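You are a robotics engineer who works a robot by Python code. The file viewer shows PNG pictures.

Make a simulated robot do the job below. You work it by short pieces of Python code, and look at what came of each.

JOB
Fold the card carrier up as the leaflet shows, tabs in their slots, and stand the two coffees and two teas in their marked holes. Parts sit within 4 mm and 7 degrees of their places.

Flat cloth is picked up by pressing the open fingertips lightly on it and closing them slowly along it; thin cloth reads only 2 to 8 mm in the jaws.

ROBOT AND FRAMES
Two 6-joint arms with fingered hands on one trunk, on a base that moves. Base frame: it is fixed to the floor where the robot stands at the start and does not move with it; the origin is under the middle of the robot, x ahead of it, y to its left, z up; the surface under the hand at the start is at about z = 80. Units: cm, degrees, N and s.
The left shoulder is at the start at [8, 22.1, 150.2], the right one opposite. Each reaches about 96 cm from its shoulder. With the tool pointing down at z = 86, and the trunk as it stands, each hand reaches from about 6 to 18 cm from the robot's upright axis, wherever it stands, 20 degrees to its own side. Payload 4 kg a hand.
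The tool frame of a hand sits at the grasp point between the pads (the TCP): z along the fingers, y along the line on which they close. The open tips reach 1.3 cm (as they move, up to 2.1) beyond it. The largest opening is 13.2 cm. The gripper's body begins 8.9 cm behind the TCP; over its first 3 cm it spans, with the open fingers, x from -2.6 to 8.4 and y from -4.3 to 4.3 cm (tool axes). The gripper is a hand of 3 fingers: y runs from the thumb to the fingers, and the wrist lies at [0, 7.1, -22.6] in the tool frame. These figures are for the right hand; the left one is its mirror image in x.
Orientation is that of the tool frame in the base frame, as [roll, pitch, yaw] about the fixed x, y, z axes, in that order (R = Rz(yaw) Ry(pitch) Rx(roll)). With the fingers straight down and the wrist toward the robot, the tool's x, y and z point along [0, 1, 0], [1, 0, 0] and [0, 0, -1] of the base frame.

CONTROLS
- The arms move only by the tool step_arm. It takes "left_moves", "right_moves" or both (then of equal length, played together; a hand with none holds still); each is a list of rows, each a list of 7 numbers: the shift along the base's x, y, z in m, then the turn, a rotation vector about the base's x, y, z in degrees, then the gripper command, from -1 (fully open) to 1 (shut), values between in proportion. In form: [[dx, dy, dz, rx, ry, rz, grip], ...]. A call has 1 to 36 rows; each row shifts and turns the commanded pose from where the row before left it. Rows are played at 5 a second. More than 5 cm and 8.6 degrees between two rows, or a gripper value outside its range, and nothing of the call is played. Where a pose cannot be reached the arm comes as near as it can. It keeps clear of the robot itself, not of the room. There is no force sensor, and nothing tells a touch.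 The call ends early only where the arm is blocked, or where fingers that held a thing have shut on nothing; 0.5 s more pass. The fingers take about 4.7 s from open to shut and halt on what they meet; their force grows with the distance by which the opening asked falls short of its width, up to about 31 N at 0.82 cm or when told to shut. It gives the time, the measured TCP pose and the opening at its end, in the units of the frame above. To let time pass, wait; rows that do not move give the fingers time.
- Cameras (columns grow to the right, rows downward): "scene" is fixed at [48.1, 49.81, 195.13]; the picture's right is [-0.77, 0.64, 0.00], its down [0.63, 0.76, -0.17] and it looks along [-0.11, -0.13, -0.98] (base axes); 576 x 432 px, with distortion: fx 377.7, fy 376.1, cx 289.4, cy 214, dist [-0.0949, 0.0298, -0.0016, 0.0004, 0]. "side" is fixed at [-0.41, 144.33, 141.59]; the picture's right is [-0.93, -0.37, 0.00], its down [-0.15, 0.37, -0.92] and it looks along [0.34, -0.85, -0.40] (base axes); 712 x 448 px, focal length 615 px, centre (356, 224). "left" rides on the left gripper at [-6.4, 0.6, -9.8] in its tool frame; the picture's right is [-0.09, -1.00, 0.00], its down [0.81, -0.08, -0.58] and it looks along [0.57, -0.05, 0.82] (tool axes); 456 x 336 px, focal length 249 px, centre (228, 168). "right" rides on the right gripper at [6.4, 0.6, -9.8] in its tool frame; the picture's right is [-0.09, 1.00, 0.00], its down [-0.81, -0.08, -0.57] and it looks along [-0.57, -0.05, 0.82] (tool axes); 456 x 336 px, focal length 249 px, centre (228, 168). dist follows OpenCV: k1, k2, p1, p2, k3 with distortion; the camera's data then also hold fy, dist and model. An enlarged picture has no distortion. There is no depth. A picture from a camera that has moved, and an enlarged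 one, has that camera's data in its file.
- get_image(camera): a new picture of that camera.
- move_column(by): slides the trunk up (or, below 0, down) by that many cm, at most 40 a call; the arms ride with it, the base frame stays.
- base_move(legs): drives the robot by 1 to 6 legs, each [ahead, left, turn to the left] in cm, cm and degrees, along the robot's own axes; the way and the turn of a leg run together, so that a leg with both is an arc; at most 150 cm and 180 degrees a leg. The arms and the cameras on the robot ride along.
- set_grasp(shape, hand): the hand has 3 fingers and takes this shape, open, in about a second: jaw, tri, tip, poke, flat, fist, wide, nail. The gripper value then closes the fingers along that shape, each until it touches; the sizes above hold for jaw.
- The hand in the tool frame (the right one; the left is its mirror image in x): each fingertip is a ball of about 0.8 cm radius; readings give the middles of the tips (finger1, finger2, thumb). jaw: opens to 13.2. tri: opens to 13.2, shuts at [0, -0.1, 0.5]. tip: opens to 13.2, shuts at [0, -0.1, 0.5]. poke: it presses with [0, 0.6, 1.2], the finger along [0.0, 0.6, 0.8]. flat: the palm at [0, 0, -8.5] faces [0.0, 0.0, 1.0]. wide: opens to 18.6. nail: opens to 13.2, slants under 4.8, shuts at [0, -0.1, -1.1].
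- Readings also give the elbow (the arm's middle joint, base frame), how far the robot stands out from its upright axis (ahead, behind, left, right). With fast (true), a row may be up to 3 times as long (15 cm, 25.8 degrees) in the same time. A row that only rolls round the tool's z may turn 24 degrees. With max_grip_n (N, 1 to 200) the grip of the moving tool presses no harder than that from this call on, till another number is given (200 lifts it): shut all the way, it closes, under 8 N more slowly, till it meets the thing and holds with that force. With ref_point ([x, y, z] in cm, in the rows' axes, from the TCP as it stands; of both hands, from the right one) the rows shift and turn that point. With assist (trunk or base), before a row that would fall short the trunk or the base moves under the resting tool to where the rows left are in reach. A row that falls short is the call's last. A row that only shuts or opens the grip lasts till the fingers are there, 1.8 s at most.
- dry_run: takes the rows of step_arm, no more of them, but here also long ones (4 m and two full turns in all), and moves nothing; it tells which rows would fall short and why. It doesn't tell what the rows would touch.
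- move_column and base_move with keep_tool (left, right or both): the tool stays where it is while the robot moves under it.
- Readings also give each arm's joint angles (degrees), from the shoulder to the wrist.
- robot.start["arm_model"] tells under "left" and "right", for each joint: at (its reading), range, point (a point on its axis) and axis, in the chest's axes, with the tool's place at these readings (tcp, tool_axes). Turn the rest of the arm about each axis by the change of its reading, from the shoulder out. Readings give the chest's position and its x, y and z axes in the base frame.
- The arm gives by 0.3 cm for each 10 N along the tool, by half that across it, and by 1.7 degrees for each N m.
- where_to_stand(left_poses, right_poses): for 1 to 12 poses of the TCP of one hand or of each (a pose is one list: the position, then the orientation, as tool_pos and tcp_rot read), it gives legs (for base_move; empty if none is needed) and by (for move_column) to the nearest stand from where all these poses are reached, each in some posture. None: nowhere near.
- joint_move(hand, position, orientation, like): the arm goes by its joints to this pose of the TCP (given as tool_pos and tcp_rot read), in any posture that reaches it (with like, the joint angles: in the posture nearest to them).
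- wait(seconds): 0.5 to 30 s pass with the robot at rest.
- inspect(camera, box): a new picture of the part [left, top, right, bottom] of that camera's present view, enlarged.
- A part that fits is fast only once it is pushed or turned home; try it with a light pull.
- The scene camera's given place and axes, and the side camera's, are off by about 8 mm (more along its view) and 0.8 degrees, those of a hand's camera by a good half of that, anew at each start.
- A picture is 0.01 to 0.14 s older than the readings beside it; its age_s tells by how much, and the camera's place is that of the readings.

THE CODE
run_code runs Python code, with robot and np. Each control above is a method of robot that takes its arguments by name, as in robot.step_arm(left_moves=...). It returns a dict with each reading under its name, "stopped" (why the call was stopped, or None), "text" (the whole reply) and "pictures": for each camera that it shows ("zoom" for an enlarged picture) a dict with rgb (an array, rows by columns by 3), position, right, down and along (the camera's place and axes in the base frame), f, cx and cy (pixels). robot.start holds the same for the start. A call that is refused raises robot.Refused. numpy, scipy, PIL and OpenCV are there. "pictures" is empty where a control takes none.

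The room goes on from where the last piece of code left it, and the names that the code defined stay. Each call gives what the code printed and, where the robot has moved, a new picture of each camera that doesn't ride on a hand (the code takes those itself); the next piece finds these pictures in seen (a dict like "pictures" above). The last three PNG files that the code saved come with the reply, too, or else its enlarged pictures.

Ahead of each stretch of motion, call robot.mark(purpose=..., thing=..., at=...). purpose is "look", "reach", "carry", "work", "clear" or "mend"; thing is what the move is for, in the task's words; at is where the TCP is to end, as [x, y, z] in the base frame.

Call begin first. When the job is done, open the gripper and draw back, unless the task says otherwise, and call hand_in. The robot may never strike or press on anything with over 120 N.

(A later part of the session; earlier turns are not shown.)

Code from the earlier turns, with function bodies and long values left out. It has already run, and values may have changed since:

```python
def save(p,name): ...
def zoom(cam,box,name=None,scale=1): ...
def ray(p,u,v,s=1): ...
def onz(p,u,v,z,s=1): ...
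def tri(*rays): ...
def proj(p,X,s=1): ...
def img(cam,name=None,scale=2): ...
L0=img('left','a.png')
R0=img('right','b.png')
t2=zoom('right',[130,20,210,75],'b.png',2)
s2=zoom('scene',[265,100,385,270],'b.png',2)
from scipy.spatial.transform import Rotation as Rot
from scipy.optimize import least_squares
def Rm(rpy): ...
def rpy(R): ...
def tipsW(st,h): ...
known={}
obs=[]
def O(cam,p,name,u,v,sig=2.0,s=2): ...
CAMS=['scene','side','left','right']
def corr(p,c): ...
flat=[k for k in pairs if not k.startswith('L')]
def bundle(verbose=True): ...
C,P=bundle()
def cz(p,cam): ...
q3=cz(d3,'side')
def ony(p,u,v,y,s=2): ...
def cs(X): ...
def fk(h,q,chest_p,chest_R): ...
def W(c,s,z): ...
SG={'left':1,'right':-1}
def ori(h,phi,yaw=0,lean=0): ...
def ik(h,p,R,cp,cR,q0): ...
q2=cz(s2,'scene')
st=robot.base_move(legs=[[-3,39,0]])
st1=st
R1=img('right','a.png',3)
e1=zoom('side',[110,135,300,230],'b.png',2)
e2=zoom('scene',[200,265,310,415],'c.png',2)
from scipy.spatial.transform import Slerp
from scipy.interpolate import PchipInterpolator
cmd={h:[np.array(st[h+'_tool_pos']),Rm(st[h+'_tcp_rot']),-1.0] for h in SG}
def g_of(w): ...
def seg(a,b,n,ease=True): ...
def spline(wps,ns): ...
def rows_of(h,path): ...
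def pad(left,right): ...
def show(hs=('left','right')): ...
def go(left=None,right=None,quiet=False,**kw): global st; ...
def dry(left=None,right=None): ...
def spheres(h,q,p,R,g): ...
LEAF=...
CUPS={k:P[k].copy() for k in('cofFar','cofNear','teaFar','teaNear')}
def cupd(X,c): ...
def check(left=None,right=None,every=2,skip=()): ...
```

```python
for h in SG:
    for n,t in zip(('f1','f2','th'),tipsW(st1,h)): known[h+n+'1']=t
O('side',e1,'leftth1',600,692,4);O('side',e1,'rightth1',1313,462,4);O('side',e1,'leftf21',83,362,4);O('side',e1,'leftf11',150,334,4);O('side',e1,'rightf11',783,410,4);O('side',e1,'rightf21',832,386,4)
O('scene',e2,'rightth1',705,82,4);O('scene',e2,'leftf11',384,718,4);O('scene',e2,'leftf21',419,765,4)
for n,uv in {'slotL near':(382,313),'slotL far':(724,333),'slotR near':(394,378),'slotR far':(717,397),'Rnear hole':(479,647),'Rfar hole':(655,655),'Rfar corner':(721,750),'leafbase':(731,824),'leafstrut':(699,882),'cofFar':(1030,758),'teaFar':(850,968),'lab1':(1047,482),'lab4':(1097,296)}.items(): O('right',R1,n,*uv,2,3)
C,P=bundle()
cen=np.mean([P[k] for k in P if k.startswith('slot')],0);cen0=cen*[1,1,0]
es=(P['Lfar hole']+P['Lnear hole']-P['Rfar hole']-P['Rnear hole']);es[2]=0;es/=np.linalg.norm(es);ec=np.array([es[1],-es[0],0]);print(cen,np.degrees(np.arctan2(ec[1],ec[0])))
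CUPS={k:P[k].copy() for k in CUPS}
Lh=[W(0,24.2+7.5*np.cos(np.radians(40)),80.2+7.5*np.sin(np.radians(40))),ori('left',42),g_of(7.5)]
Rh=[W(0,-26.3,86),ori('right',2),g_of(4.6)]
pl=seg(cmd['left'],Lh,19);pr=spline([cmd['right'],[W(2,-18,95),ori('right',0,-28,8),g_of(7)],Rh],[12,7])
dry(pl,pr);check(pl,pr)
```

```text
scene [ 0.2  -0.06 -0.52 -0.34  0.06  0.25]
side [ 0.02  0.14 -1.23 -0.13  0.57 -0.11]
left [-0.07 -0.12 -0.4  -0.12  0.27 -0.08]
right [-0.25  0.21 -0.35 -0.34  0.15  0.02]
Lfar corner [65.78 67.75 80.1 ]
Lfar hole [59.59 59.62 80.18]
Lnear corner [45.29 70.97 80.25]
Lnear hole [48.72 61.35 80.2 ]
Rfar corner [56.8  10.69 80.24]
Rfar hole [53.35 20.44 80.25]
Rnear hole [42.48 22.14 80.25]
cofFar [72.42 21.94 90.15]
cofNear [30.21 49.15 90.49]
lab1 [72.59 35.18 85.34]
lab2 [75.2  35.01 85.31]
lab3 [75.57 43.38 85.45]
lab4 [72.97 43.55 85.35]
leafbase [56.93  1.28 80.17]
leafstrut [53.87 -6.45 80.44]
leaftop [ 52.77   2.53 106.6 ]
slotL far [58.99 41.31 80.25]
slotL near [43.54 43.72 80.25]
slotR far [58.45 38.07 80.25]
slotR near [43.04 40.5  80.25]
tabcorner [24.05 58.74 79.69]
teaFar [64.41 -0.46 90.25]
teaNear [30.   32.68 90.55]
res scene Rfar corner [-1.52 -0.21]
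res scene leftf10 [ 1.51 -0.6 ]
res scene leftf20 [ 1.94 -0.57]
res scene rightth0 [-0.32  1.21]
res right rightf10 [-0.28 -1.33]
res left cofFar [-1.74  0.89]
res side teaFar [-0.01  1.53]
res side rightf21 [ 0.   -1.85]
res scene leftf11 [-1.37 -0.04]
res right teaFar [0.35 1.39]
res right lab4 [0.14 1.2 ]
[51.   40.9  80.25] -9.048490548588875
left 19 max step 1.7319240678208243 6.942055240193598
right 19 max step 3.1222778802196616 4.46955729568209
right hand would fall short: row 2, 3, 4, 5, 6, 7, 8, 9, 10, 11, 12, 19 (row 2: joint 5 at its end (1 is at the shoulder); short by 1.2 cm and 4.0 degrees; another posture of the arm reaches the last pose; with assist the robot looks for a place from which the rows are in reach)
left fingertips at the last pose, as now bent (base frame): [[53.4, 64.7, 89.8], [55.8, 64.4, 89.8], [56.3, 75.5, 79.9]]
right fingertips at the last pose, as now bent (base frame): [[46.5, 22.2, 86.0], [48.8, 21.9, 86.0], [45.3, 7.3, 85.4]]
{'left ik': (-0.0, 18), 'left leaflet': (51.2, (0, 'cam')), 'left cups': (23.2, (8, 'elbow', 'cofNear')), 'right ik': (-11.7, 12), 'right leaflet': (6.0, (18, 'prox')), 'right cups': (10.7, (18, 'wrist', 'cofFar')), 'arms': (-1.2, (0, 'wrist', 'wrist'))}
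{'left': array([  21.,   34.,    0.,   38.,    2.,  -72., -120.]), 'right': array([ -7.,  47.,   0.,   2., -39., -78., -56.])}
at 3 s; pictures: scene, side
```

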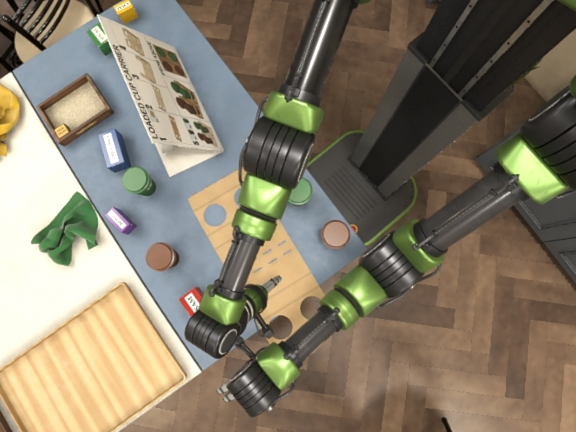

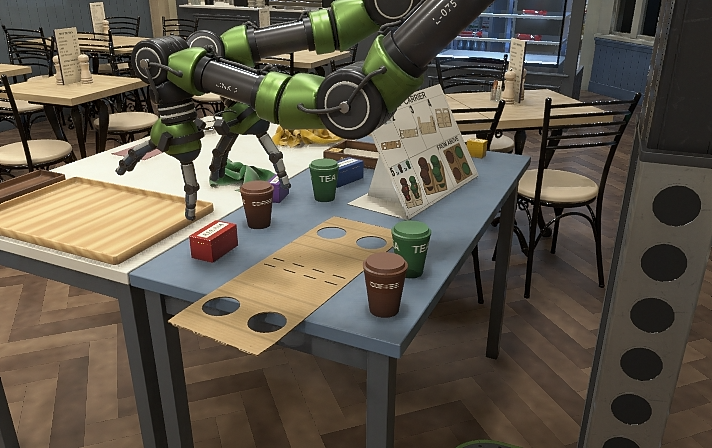

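```python
grp={id(L0):'l0',id(R0):'r0',id(R1):'r1'}
def kg(n): return n[0]+n[-1]
def bundle(verbose=True):
    names=sorted({o[2] for o in obs if o[2] not in known})
    X0=[P[n] if n in P else tri(*[ray(o[1],o[3],o[4],o[6]) for o in obs if o[2]==n])[0] for n in names]
    G=sorted(set(grp.values())|{kg(n) for n in known});ng=len(G)
    def res(x):
        Cc=dict(zip(CAMS,x[:24].reshape(4,6)));sh=x[24:27];Go=dict(zip(G,x[27:27+3*ng].reshape(-1,3)));Pp=dict(zip(names,x[27+3*ng:].reshape(-1,3)))
        off=lambda g,X:Go[g]+(np.array([sh[0]-np.radians(sh[2])*X[1],sh[1]+np.radians(sh[2])*X[0],0]) if g[1]=='0' else 0)
        for n in known: Pp[n]=known[n]+off(kg(n),known[n])
        r=[];cache={}
        for cam,p,n,u,v,sg,s in obs:
            if id(p) not in cache:
                q=corr(p,Cc[cam])
                if id(p) in grp: q['position']=q['position']+off(grp[id(p)],q['position'])
                cache[id(p)]=q
            r+=list((proj(cache[id(p)],Pp[n],s)-[u,v])/sg)
        for cam in CAMS:
            k=1 if cam in('scene','side') else .55
            r+=list(Cc[cam]/(k*np.array([.6,.6,1.0,.6,.6,.6])))
        r+=list(sh/[.5,.5,.2])+list(x[27:27+3*ng]/0.06)
        zz=np.array([Pp[k][2] for k in flat]); r+=list((zz-zz.mean())/0.03)
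        return np.array(r)
    sol=least_squares(res,np.r_[np.zeros(27+3*ng),np.ravel(X0)])
    Cc=dict(zip(CAMS,sol.x[:24].reshape(4,6)));Pp=dict(zip(names,sol.x[27+3*ng:].reshape(-1,3)))
    if verbose:
        print('shift',sol.x[24:27],'cost',sol.cost)
        for c in CAMS: print(c,Cc[c])
        for n in names: print(n,Pp[n])
        for o,r in zip(obs,sol.fun[:2*len(obs)].reshape(-1,2)):
            if np.abs(r).max()>1.2: print('res',o[0],o[2],r)
    return Cc,Pp
grp[id(t2)]='r0'
def refit():
    global C,P,cen,cen0,es,ec,CUPS
    C,P=bundle()
    cen=np.mean([P[k] for k in P if k.startswith('slot')],0);cen0=cen*[1,1,0]
    es=(P['Lfar hole']+P['Lnear hole']-P['Rfar hole']-P['Rnear hole']);es[2]=0;es/=np.linalg.norm(es);ec=np.array([es[1],-es[0],0]);print(cen,np.degrees(np.arctan2(ec[1],ec[0])))
    CUPS={k:P[k].copy() for k in CUPS}
refit()
_ik=ik
def ik(h,p,R,cp,cR,q0):
    q,e=_ik(h,p,R,cp,cR,q0)
    if e>0.2 and q[3]<25:
        q1=np.array(q0,float);q1[3]=50;q1[1]-=15;qq,ee=_ik(h,p,R,cp,cR,q1)
        if ee<e: return qq,ee
    return q,e
Lh=[W(0,24.2+7.5*np.cos(np.radians(40)),80.2+7.5*np.sin(np.radians(40))),ori('left',45),g_of(7.5)]
Rh=[W(0,-26.3,85),ori('right',2),g_of(4.6)]
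pl=seg(cmd['left'],Lh,19);pr=spline([cmd['right'],[W(3,-8,97),ori('right',0,-45,18),g_of(9)],Rh],[9,10])
dry(pl,pr);check(pl,pr)
```

```text
shift [-0.02  0.18 -0.03] cost 30.281642440994283
scene [ 0.09 -0.02 -0.28 -0.38  0.11  0.25]
side [-0.02  0.14 -0.97 -0.13  0.55 -0.08]
left [-0.06 -0.12 -0.41 -0.11  0.31 -0.07]
right [-0.23  0.19 -0.36 -0.3   0.1   0.05]
Lfar corner [65.78 67.76 80.18]
Lfar hole [59.61 59.65 80.25]
Lnear corner [45.34 70.98 80.32]
Lnear hole [48.76 61.38 80.27]
Rfar corner [56.79 10.9  80.31]
Rfar hole [53.37 20.59 80.31]
Rnear hole [42.54 22.28 80.31]
cofFar [72.39 22.07 90.19]
cofNear [30.3  49.21 90.51]
lab1 [72.56 35.27 85.4 ]
lab2 [75.17 35.11 85.37]
lab3 [75.54 43.46 85.52]
lab4 [72.95 43.61 85.42]
leafbase [56.93  1.51 80.25]
leafstrut [53.88 -6.19 80.51]
leaftop [ 52.8    2.71 106.58]
slotL far [59.   41.38 80.32]
slotL near [43.6  43.79 80.32]
slotR far [58.47 38.15 80.32]
slotR near [43.1  40.58 80.32]
tabcorner [24.15 58.78 79.75]
teaFar [64.38 -0.22 90.3 ]
teaNear [30.09 32.77 90.56]
res side rightth0 [1.33 0.21]
res scene leftf20 [ 1.59 -0.11]
res left leftf10 [-0.51 -1.21]
res left lab3 [ 1.22 -0.26]
res left cofFar [-1.63  0.95]
res side teaFar [0.03 1.61]
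res side rightf21 [ 0.06 -1.8 ]
res scene leftf11 [-1.28 -0.02]
res right teaFar [0.34 1.48]
[51.05 40.98 80.32] -9.052228626560145
left 19 max step 1.7324492458300331 6.965315771739747
right 19 max step 2.943854357556409 4.803790957877722
right hand would fall short: row 1, 2, 3, 4, 5, 6, 7, 8, 9, 12, 19 (row 1: joint 5 at its end (1 is at the shoulder); short by 0.3 cm and 2.0 degrees; another posture of the arm reaches the last pose; with assist the robot looks for a place from which the rows are in reach)
left fingertips at the last pose, as now bent (base frame): [[53.5, 65.1, 90.1], [55.8, 64.7, 90.1], [56.3, 75.3, 79.6]]
right fingertips at the last pose, as now bent (base frame): [[46.5, 22.3, 85.0], [48.9, 21.9, 84.9], [45.3, 7.4, 84.5]]
{'left ik': (-0.0, 18), 'left leaflet': (51.2, (0, 'cam')), 'left cups': (23.2, (6, 'elbow', 'cofNear')), 'right ik': (-7.0, 6), 'right leaflet': (6.1, (18, 'prox')), 'right cups': (11.6, (14, 'cam', 'teaNear')), 'arms': (-1.4, (0, 'wrist', 'wrist'))}
{'left': array([  22.,   37.,    0.,   31.,    5.,  -70., -122.]), 'right': array([ -6.,   8.,   0.,  79., -37., -97., -76.])}
at 3 s; pictures: scene, side
```

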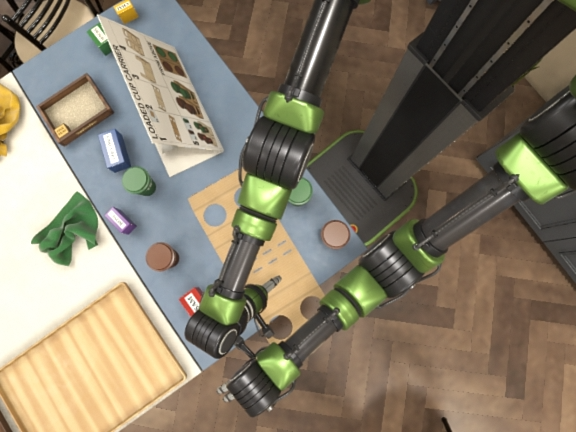

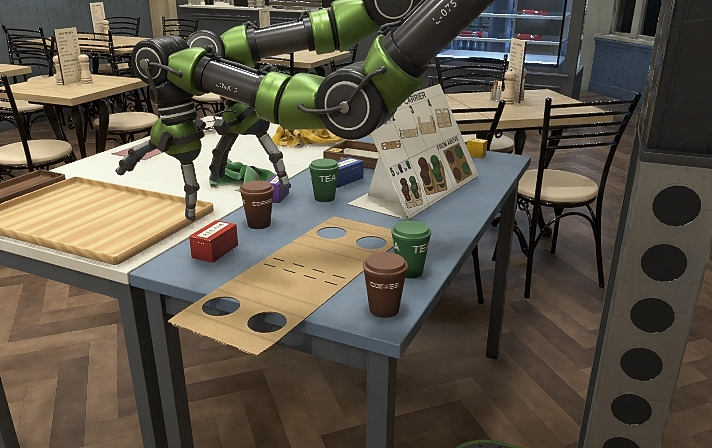

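```python
def chest(): return np.array(st['chest position']),np.array(st['chest axes']).T
def jseg(h,b,n,a=None,q0=None):
    a=a or cmd[h];cp,cR=chest()
    qa,_=ik(h,a[0],a[1],cp,cR,st[h+'_joint angles'] if q0 is None else q0);q=qa
    for w in seg(a,b,5): q,e=ik(h,w[0],w[1],cp,cR,q)
    qb=q
    def F(q):
        t,R,_,_=fk(h,q,cp,cR);return t,Rot.from_matrix(R)
    ta,Ra=F(qa);tb,Rb=F(qb);ea=(Rot.from_matrix(a[1])*Ra.inv()).as_rotvec();eb=(Rot.from_matrix(b[1])*Rb.inv()).as_rotvec();out=[]
    for i in range(1,n+1):
        t=i/n;u=0.35*t+0.65*(3*t*t-2*t**3);p,R=F(qa+(qb-qa)*u)
        out.append([p+(a[0]-ta)*(1-u)+(b[0]-tb)*u,(Rot.from_rotvec(ea*(1-u)+eb*u)*R).as_matrix(),a[2]+(b[2]-a[2])*t])
    return out
pr=jseg('right',Rh,19)
print(np.array([cs(w[0]) for w in pr]))
dry(pl,pr);check(pl,pr)
```

```text
[[  6.36   7.87 101.98]
 [  7.12   7.14 100.87]
 [  7.98   6.18  99.53]
 [  8.85   4.96  98.02]
 [  9.65   3.5   96.42]
 [ 10.29   1.78  94.79]
 [ 10.7   -0.18  93.19]
 [ 10.84  -2.35  91.64]
 [ 10.67  -4.71  90.2 ]
 [ 10.19  -7.21  88.91]
 [  9.42  -9.8   87.78]
 [  8.39 -12.44  86.83]
 [  7.16 -15.04  86.09]
 [  5.81 -17.55  85.54]
 [  4.41 -19.9   85.19]
 [  3.05 -22.01  84.99]
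 [  1.81 -23.82  84.93]
 [  0.77 -25.27  84.95]
 [ -0.   -26.3   85.  ]]
left 19 max step 1.7324492458300331 6.965315771739747
right 19 max step 2.9797908770572965 6.0283559763833905
every row is in reach
left fingertips at the last pose, as now bent (base frame): [[53.5, 65.1, 90.1], [55.8, 64.7, 90.1], [56.3, 75.3, 79.6]]
right fingertips at the last pose, as now bent (base frame): [[46.5, 22.3, 85.0], [48.8, 21.9, 85.0], [45.3, 7.4, 84.5]]
{'left ik': (-0.0, 18), 'left leaflet': (51.2, (0, 'cam')), 'left cups': (23.2, (6, 'elbow', 'cofNear')), 'right ik': (-0.0, 18), 'right leaflet': (6.1, (18, 'prox')), 'right cups': (9.2, (10, 'prox', 'cofFar')), 'arms': (-0.2, (0, 'wrist', 'wrist'))}
{'left': array([  22.,   37.,    0.,   31.,    5.,  -70., -122.]), 'right': array([ -6.,   8.,   0.,  79., -37., -97., -76.])}
at 3 s; pictures: scene, side
```

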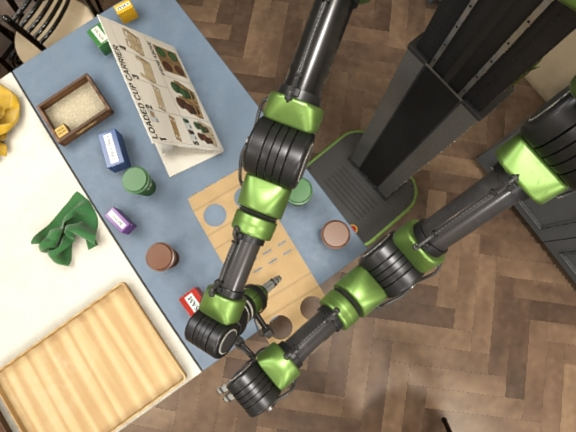

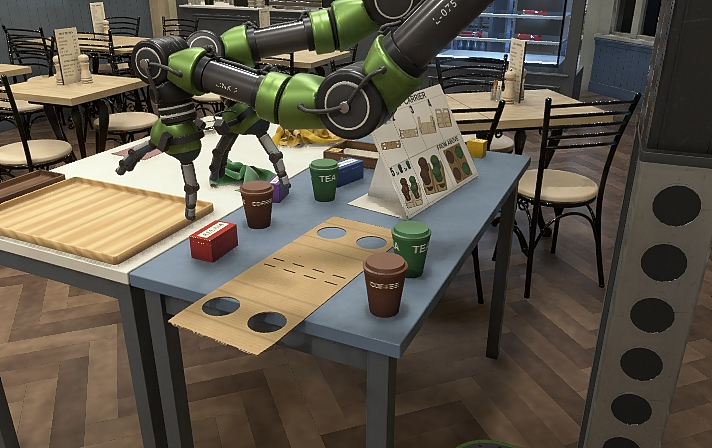

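```python
robot.mark(purpose='reach',thing='end flaps of the card carrier',at=[float(x) for x in Lh[0]])
st=robot.set_grasp(shape='nail',hand='right')
go(pl,pr)
st2=st
L2=img('left','a.png',3);R2=img('right','b.png',3)
f1=zoom('side',[300,135,420,235],'c.png',2)
```

```text
left tcp [ 0.01 29.71 85.11] err [-0.03 -0.23  0.09] rot err [-0.05  0.31 -0.05] w 7.5 q [21.6, 37.1, 0.0, 30.9, 4.6, -70.7, -122.2]
   tips [array([-1.12, 26.23, 87.89]), array([ 1.18, 26.1 , 88.02]), array([-0.02, 32.63, 81.53])] [[-1.14, 4.43, 0.51], [1.16, 4.61, 0.5], [-0.01, -4.6, 0.46]]
right tcp [ -0.4  -26.63  85.19] err [-0.45 -0.27  0.19] rot err [ 0.34  0.25 -0.05] w 4.57 q [-6.0, 7.1, 0.0, 80.4, -36.5, -97.1, -76.7]
   tips [array([ -1.54, -23.61,  86.44]), array([  0.75, -23.51,  86.37]), array([ -0.33, -29.83,  86.25])] [[1.15, 3.07, -1.12], [-1.14, 3.17, -1.06], [-0.07, -3.15, -1.19]]
clock 9.1 chest [-2.49, 38.7, 150.16] stopped None
at 9 s; pictures: scene, side, a.png, b.png, c.png
```

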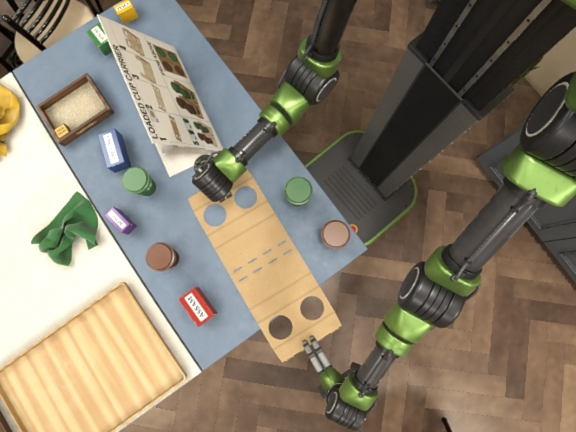

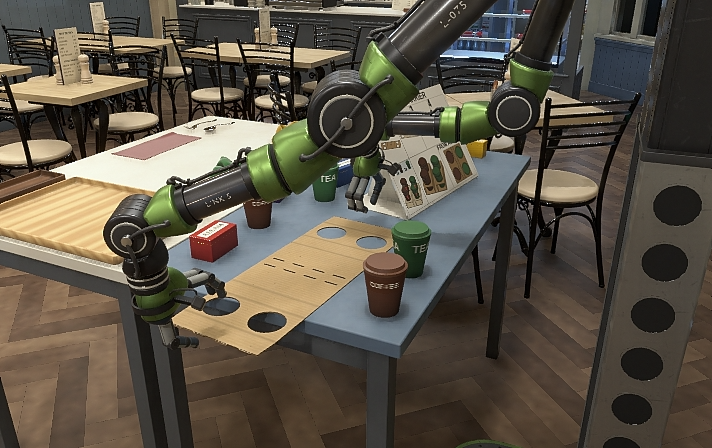

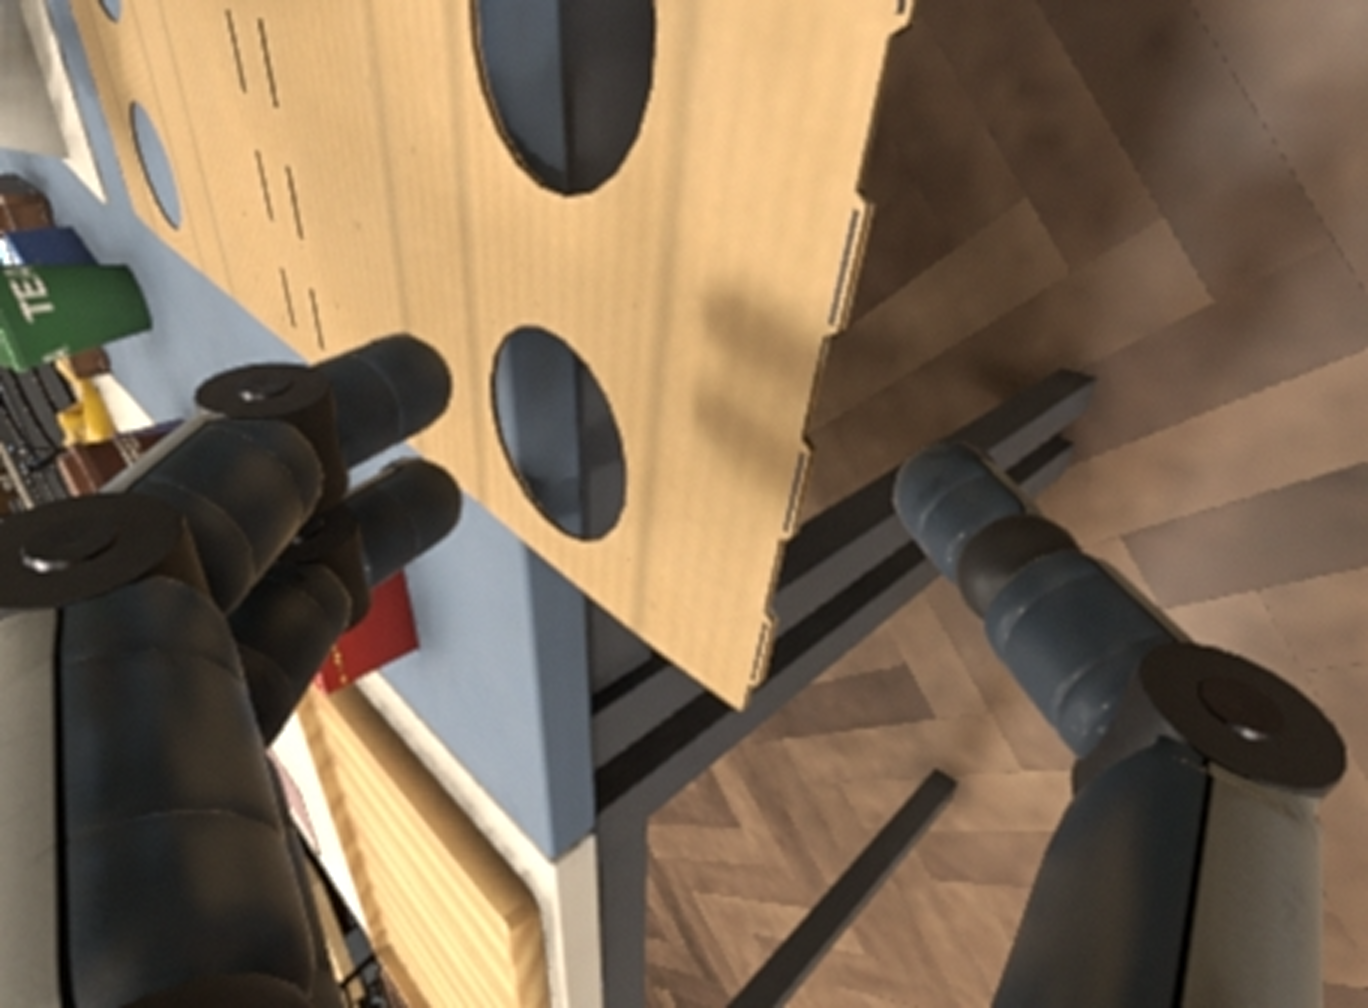

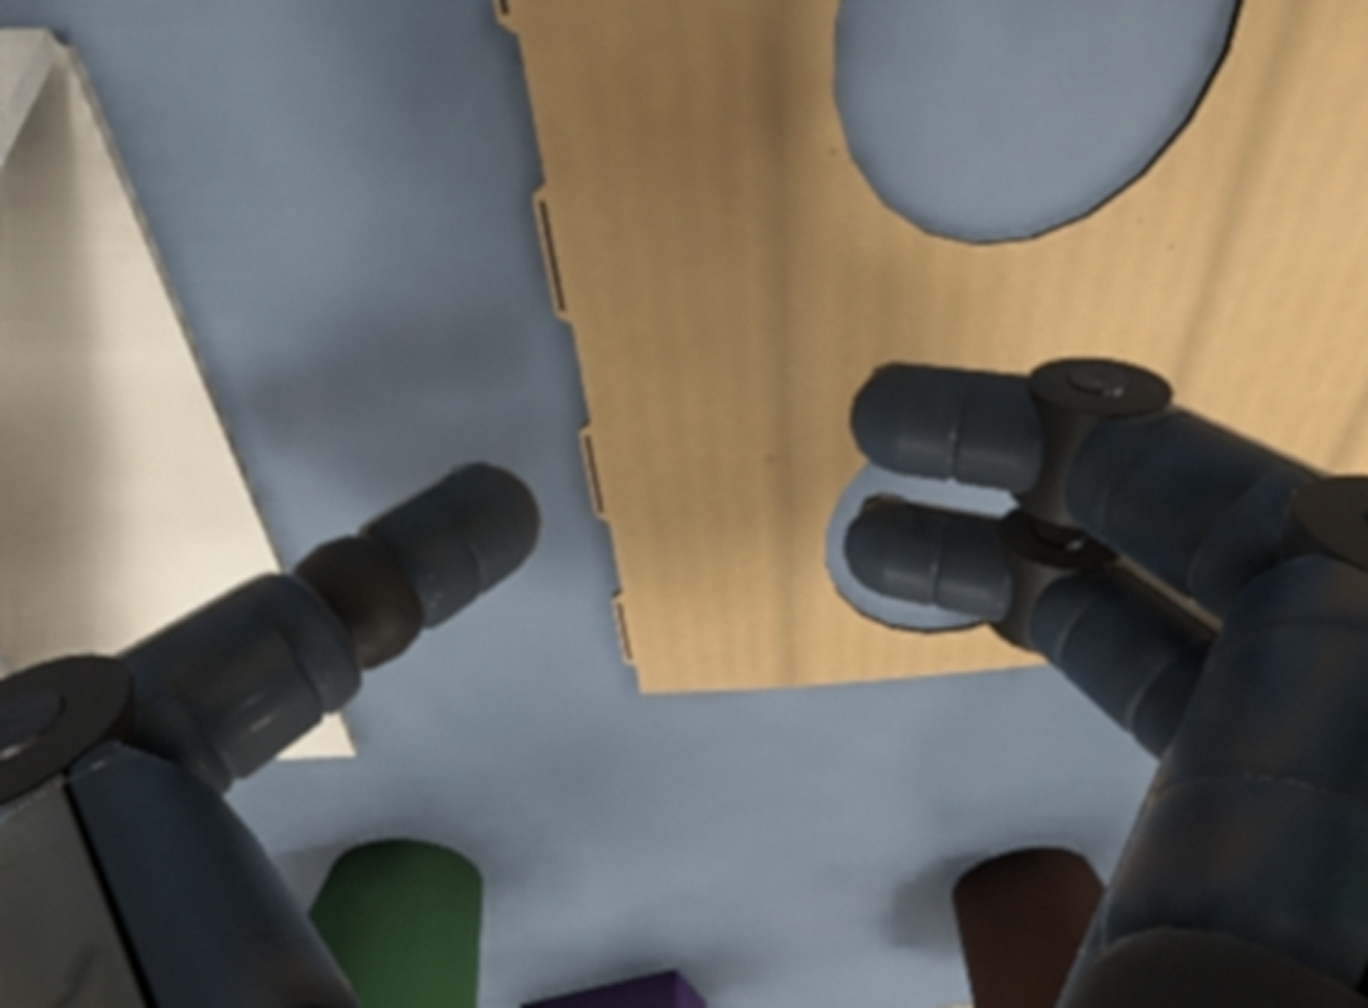

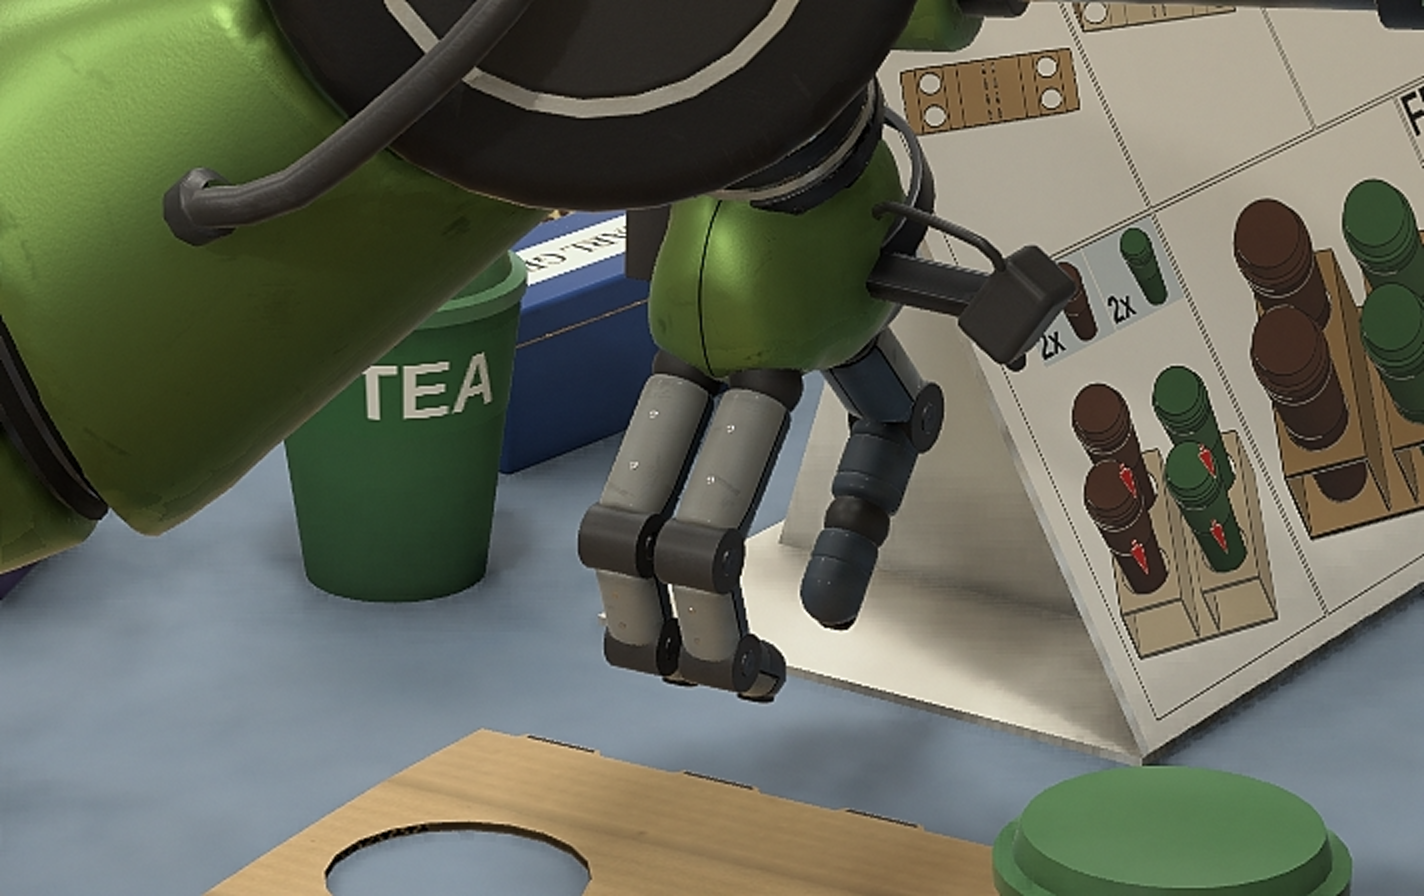

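```python
for h in SG:
    for n,t in zip(('f1','f2','th'),tipsW(st2,h)): known[h+n+'2']=t
grp[id(L2)]='l2';grp[id(R2)]='r2'
model={'Rfar corner':(10.31,-28.66),'Rfar hole':(5.47,-19.72),'Rnear hole':(-5.47,-19.72),'slotR near':(-7.77,-1.62),'slotL near':(-7.77,1.62),'slotR far':(7.77,-1.62),'slotL far':(7.77,1.62),'Lfar hole':(5.47,19.72),'Lnear hole':(-5.47,19.72),'Lfar corner':(10.31,28.66),'Lnear corner':(-10.31,28.66)}
for c_,uv in zip((-6.6,-3.76,-1.42,1.42,3.76,6.6,8.94),[(497,22),(533,195),(559,319),(580,431),(597,518),(612,598),(625,662)]):
    model['tR%g'%c_]=(c_,-28.96);O('right',R2,'tR%g'%c_,*uv,2.5,3)
for c_,uv in zip((-3.76,-1.42,1.42,3.76,6.6,8.94),[(866,206),(838,335),(807,453),(786,541),(768,623),(752,686)]):
    model['tL%g'%c_]=(c_,28.96);O('left',L2,'tL%g'%c_,*uv,3,3)
O('right',R2,'Rfar corner',640,693,2,3);O('right',R2,'leafbase',356,757,2,3);O('left',L2,'Lfar corner',741,710,2,3);O('left',L2,'leafbase',104,203,3,3)
O('left',L2,'slotL far',317,317,2,3);O('left',L2,'slotR far',289,297,2,3);O('left',L2,'Rfar hole',157,168,4,3)
for n,uv in (('rightth2',(487,516)),('rightf12',(903,418)),('rightf22',(890,547))): O('right',R2,n,*uv,5,3)
for n,uv in (('leftth2',(942,492)),('leftf12',(403,384)),('leftf22',(419,502))): O('left',L2,n,*uv,5,3)
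O('side',f1,'rightth2',831,594,4)
def bundle2():
    names=sorted({o[2] for o in obs if o[2] not in known and o[2] not in model})
    X0=[P[n] for n in names]
    G=sorted(set(grp.values())|{kg(n) for n in known});ng=len(G);o0=33+3*ng
    def res(x):
        Cc=dict(zip(CAMS,x[:24].reshape(4,6)));sh=x[24:27];cx,cy,cz_,yw,sc,dr=x[27:33];Go=dict(zip(G,x[33:o0].reshape(-1,3)));Pp=dict(zip(names,x[o0:].reshape(-1,3)))
        off=lambda g,X:Go[g]+(np.array([sh[0]-np.radians(sh[2])*X[1],sh[1]+np.radians(sh[2])*X[0],0]) if g[1]=='0' else 0)
        for n in known: Pp[n]=known[n]+off(kg(n),known[n])
        a=np.radians(yw)
        for n,(c_,s_) in model.items(): Pp[n]=np.array([cx+sc*(c_*np.cos(a)-s_*np.sin(a)),cy+sc*(c_*np.sin(a)+s_*np.cos(a)),cz_-dr*max(0,s_-16)/13])
        r=[];cache={}
        for cam,p,n,u,v,sg,s in obs:
            if id(p) not in cache:
                q=corr(p,Cc[cam])
                if id(p) in grp: q['position']=q['position']+off(grp[id(p)],q['position'])
                cache[id(p)]=q
            r+=list((proj(cache[id(p)],Pp[n],s)-[u,v])/sg)
        for cam in CAMS:
            k=1 if cam in('scene','side') else .55
            r+=list(Cc[cam]/(k*np.array([.6,.6,1.0,.6,.6,.6])))
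        r+=list(sh/[.5,.5,.2])+list(x[33:o0]/0.08)
        return np.array(r)
    sol=least_squares(res,np.r_[np.zeros(27),51,41,80.3,-9,1,0,np.zeros(3*ng),np.ravel(X0)])
    print('shift',sol.x[24:27],'card',sol.x[27:33].round(3).tolist(),'cost',sol.cost,dict(zip(G,sol.x[33:o0].reshape(-1,3))))
    for o,r in zip(obs,sol.fun[:2*len(obs)].reshape(-1,2)):
        if np.abs(r).max()>1.5: print('res',o[0],o[2],r)
    return dict(zip(CAMS,sol.x[:24].reshape(4,6))),dict(zip(names,sol.x[o0:].reshape(-1,3))),sol.x[27:33]
C,P2,cardx=bundle2();print(C);print(P2)
print(robot.get_image(camera='side')['text'])
```

```text
shift [0.07 0.05 0.07] card [51.11, 40.917, 80.287, -8.957, 1.004, 0.026] cost 48.843844119668915 {'l0': array([ 0.05, -0.03,  0.03]), 'l1': array([-0.05,  0.02,  0.03]), 'l2': array([-0.01,  0.01, -0.02]), 'r0': array([-0.05,  0.04,  0.02]), 'r1': array([ 0.05, -0.05, -0.04]), 'r2': array([ 0.01,  0.01, -0.02])}
res scene leftf20 [ 1.53 -0.05]
res right rightf10 [-1.2  -1.69]
res left cofFar [-1.93  0.89]
res side teaFar [-0.02  1.79]
res side rightf21 [ 0.13 -1.56]
res right teaFar [0.35 1.65]
res right rightth2 [-0.5   1.69]
res right rightf22 [ 1.57 -0.48]
{'scene': array([ 0.14, -0.08, -0.3 , -0.4 ,  0.05,  0.2 ]), 'side': array([ 0.13,  0.22, -0.91, -0.09,  0.47, -0.04]), 'left': array([ 0.05, -0.07, -0.46, -0.13,  0.16, -0.22]), 'right': array([-0.12,  0.3 , -0.42, -0.19,  0.04, -0.05])}
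{'cofFar': array([72.46, 22.04, 90.21]), 'cofNear': array([30.33, 49.15, 90.48]), 'lab1': array([72.63, 35.25, 85.43]), 'lab2': array([75.22, 35.09, 85.39]), 'lab3': array([75.59, 43.44, 85.54]), 'lab4': array([73.01, 43.59, 85.45]), 'leafbase': array([57.03,  1.51, 80.36]), 'leafstrut': array([53.98, -6.27, 80.49]), 'leaftop': array([ 52.87,   2.65, 106.57]), 'tabcorner': array([24.18, 58.72, 79.71]), 'teaFar': array([64.5 , -0.33, 90.25]), 'teaNear': array([30.13, 32.71, 90.53])}
taken
at 9 s; pictures: none, as the robot has not moved
```

```python
def setframe(x,y,yaw):
    global cen,cen0,es,ec
    a=np.radians(yaw);cen0=np.array([x,y,0.]);cen=cen0.copy();ec=np.array([np.cos(a),np.sin(a),0]);es=np.array([-np.sin(a),np.cos(a),0])
setframe(cardx[0],cardx[1],cardx[3])
CUPS={k:P2[k].copy() for k in CUPS}
C1,C2,C3,END,TAB=10.55,15.26,24.3,28.77,29.07
ZC=80.29;TH=0.22;ZT=ZC-TH;ZM=ZC-TH/2
def sync(*hs):
    for h in hs: cmd[h]=[np.array(st[h+'_tool_pos']),Rm(st[h+'_tcp_rot']),cmd[h][2]]
sync('left','right')
def pose(h,c,s,z,phi,w,off=(0,0,0.45),yaw=0,lean=0):
    """pose that puts the tool point off at card coordinates (c, s outward for that hand, z)"""
    R=ori(h,phi,yaw,lean);return [W(c,SG[h]*s,z)-R@np.array(off),R,g_of(w)]
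cosd=lambda a:np.cos(np.radians(a));sind=lambda a:np.sin(np.radians(a))
a1=pose('left',0,C3+3.0,ZM+0.5,50,2.6);a2=pose('left',0,C3+2.8*cosd(34),ZM+2.8*sind(34),50,1.2)
pl=spline([cmd['left'],pose('left',0,C3+4.3,ZM+1.6,49,4.3),a1,a2],[6,4,4]);pl+=[[a2[0],a2[1],1.0]]
dry(pl)
```

```text
left 15 max step 0.7029750742356846 0.6524179067797349
left hand would fall short: row 4, 5, 6, 8 (row 4: the arm is stretched; short by 0.6 cm and 1.0 degrees; the last pose is in reach with the trunk moved by -15.0 cm; with assist the robot looks for a place from which the rows are in reach)
left fingertips at the last pose, as now bent (base frame): [[53.4, 64.6, 85.2], [55.8, 64.2, 85.2], [55.5, 70.2, 78.3]]
at 9 s; pictures: scene, side
```

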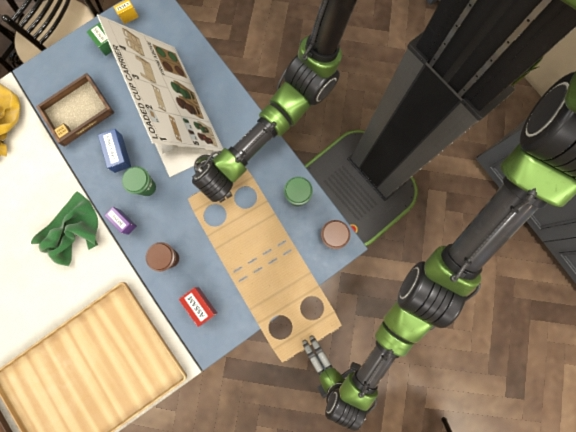

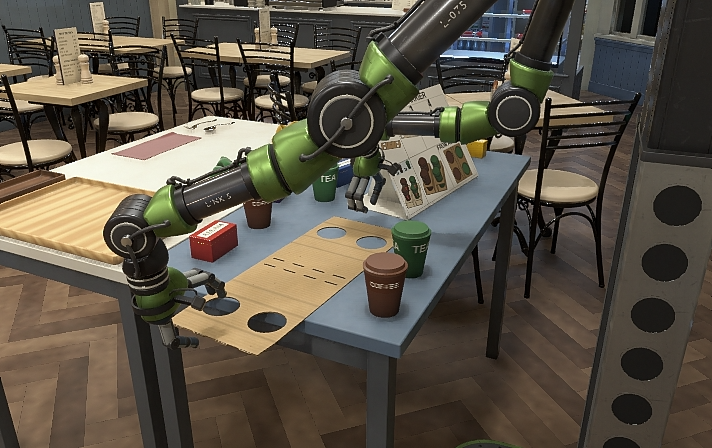

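```python
a1=pose('left',0,C3+3.0,ZM+0.4,52,2.6);a2=pose('left',0,C3+2.8*cosd(32),ZM+2.8*sind(32),52,1.2)
robot.mark(purpose='reach',thing='left end flap of the card carrier',at=[float(x) for x in a2[0]])
st=robot.move_column(by=-3.5);sync('left','right');show()
pl=spline([cmd['left'],pose('left',0,C3+3.8,ZM+0.7,50,4.4),a1,a2],[6,4,4]);pl+=[[a2[0],a2[1],1.0]]
t=robot.dry_run(left_moves=rows_of('left',pl))['text'];print(t)
if 'every row is in reach' in t:
    go(pl)
    L3=img('left','a.png',3);g1=zoom('side',[130,250,330,380],'b.png',2);g2=zoom('scene',[225,245,365,385],'c.png',2)
```

```text
left tcp [-0.11 29.71 81.72] err [0. 0. 0.] rot err [0. 0. 0.] w 7.5 q [21.6, 36.8, 0.0, 31.8, 4.6, -71.2, -122.1]
   tips [array([-1.24, 26.22, 84.5 ]), array([ 1.06, 26.1 , 84.63]), array([-0.13, 32.63, 78.14])] [[-1.14, 4.43, 0.51], [1.16, 4.61, 0.5], [-0.01, -4.6, 0.46]]
right tcp [ -0.5  -26.6   81.78] err [0. 0. 0.] rot err [0. 0. 0.] w 4.57 q [-6.0, 7.0, 0.0, 80.6, -36.5, -97.2, -76.7]
   tips [array([ -1.63, -23.57,  83.03]), array([  0.66, -23.48,  82.96]), array([ -0.43, -29.79,  82.84])] [[1.15, 3.07, -1.12], [-1.14, 3.17, -1.06], [-0.07, -3.15, -1.19]]
clock 10.1 chest [-2.44, 38.55, 146.71] stopped None
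every row is in reach
left fingertips at the last pose, as now bent (base frame): [[53.6, 64.7, 85.1], [56.0, 64.4, 85.2], [55.7, 70.2, 78.0]]
left tcp [-0.37 27.2  82.4 ] err [-0.34  0.22  0.46] rot err [ 1.06 -0.37 -0.04] w 1.39 q [21.5, 36.5, 0.0, 30.9, 10.1, -73.0, -123.9]
   tips [array([-1.58, 26.35, 82.98]), array([ 0.85, 26.3 , 82.95]), array([-0.37, 27.67, 81.9 ])] [[-1.21, 0.99, 0.29], [1.22, 0.99, 0.35], [0.0, -0.69, -0.05]]
clock 13.7 chest [-2.4, 38.69, 146.68] stopped None
at 14 s; pictures: scene, side, a.png, b.png, c.png
```

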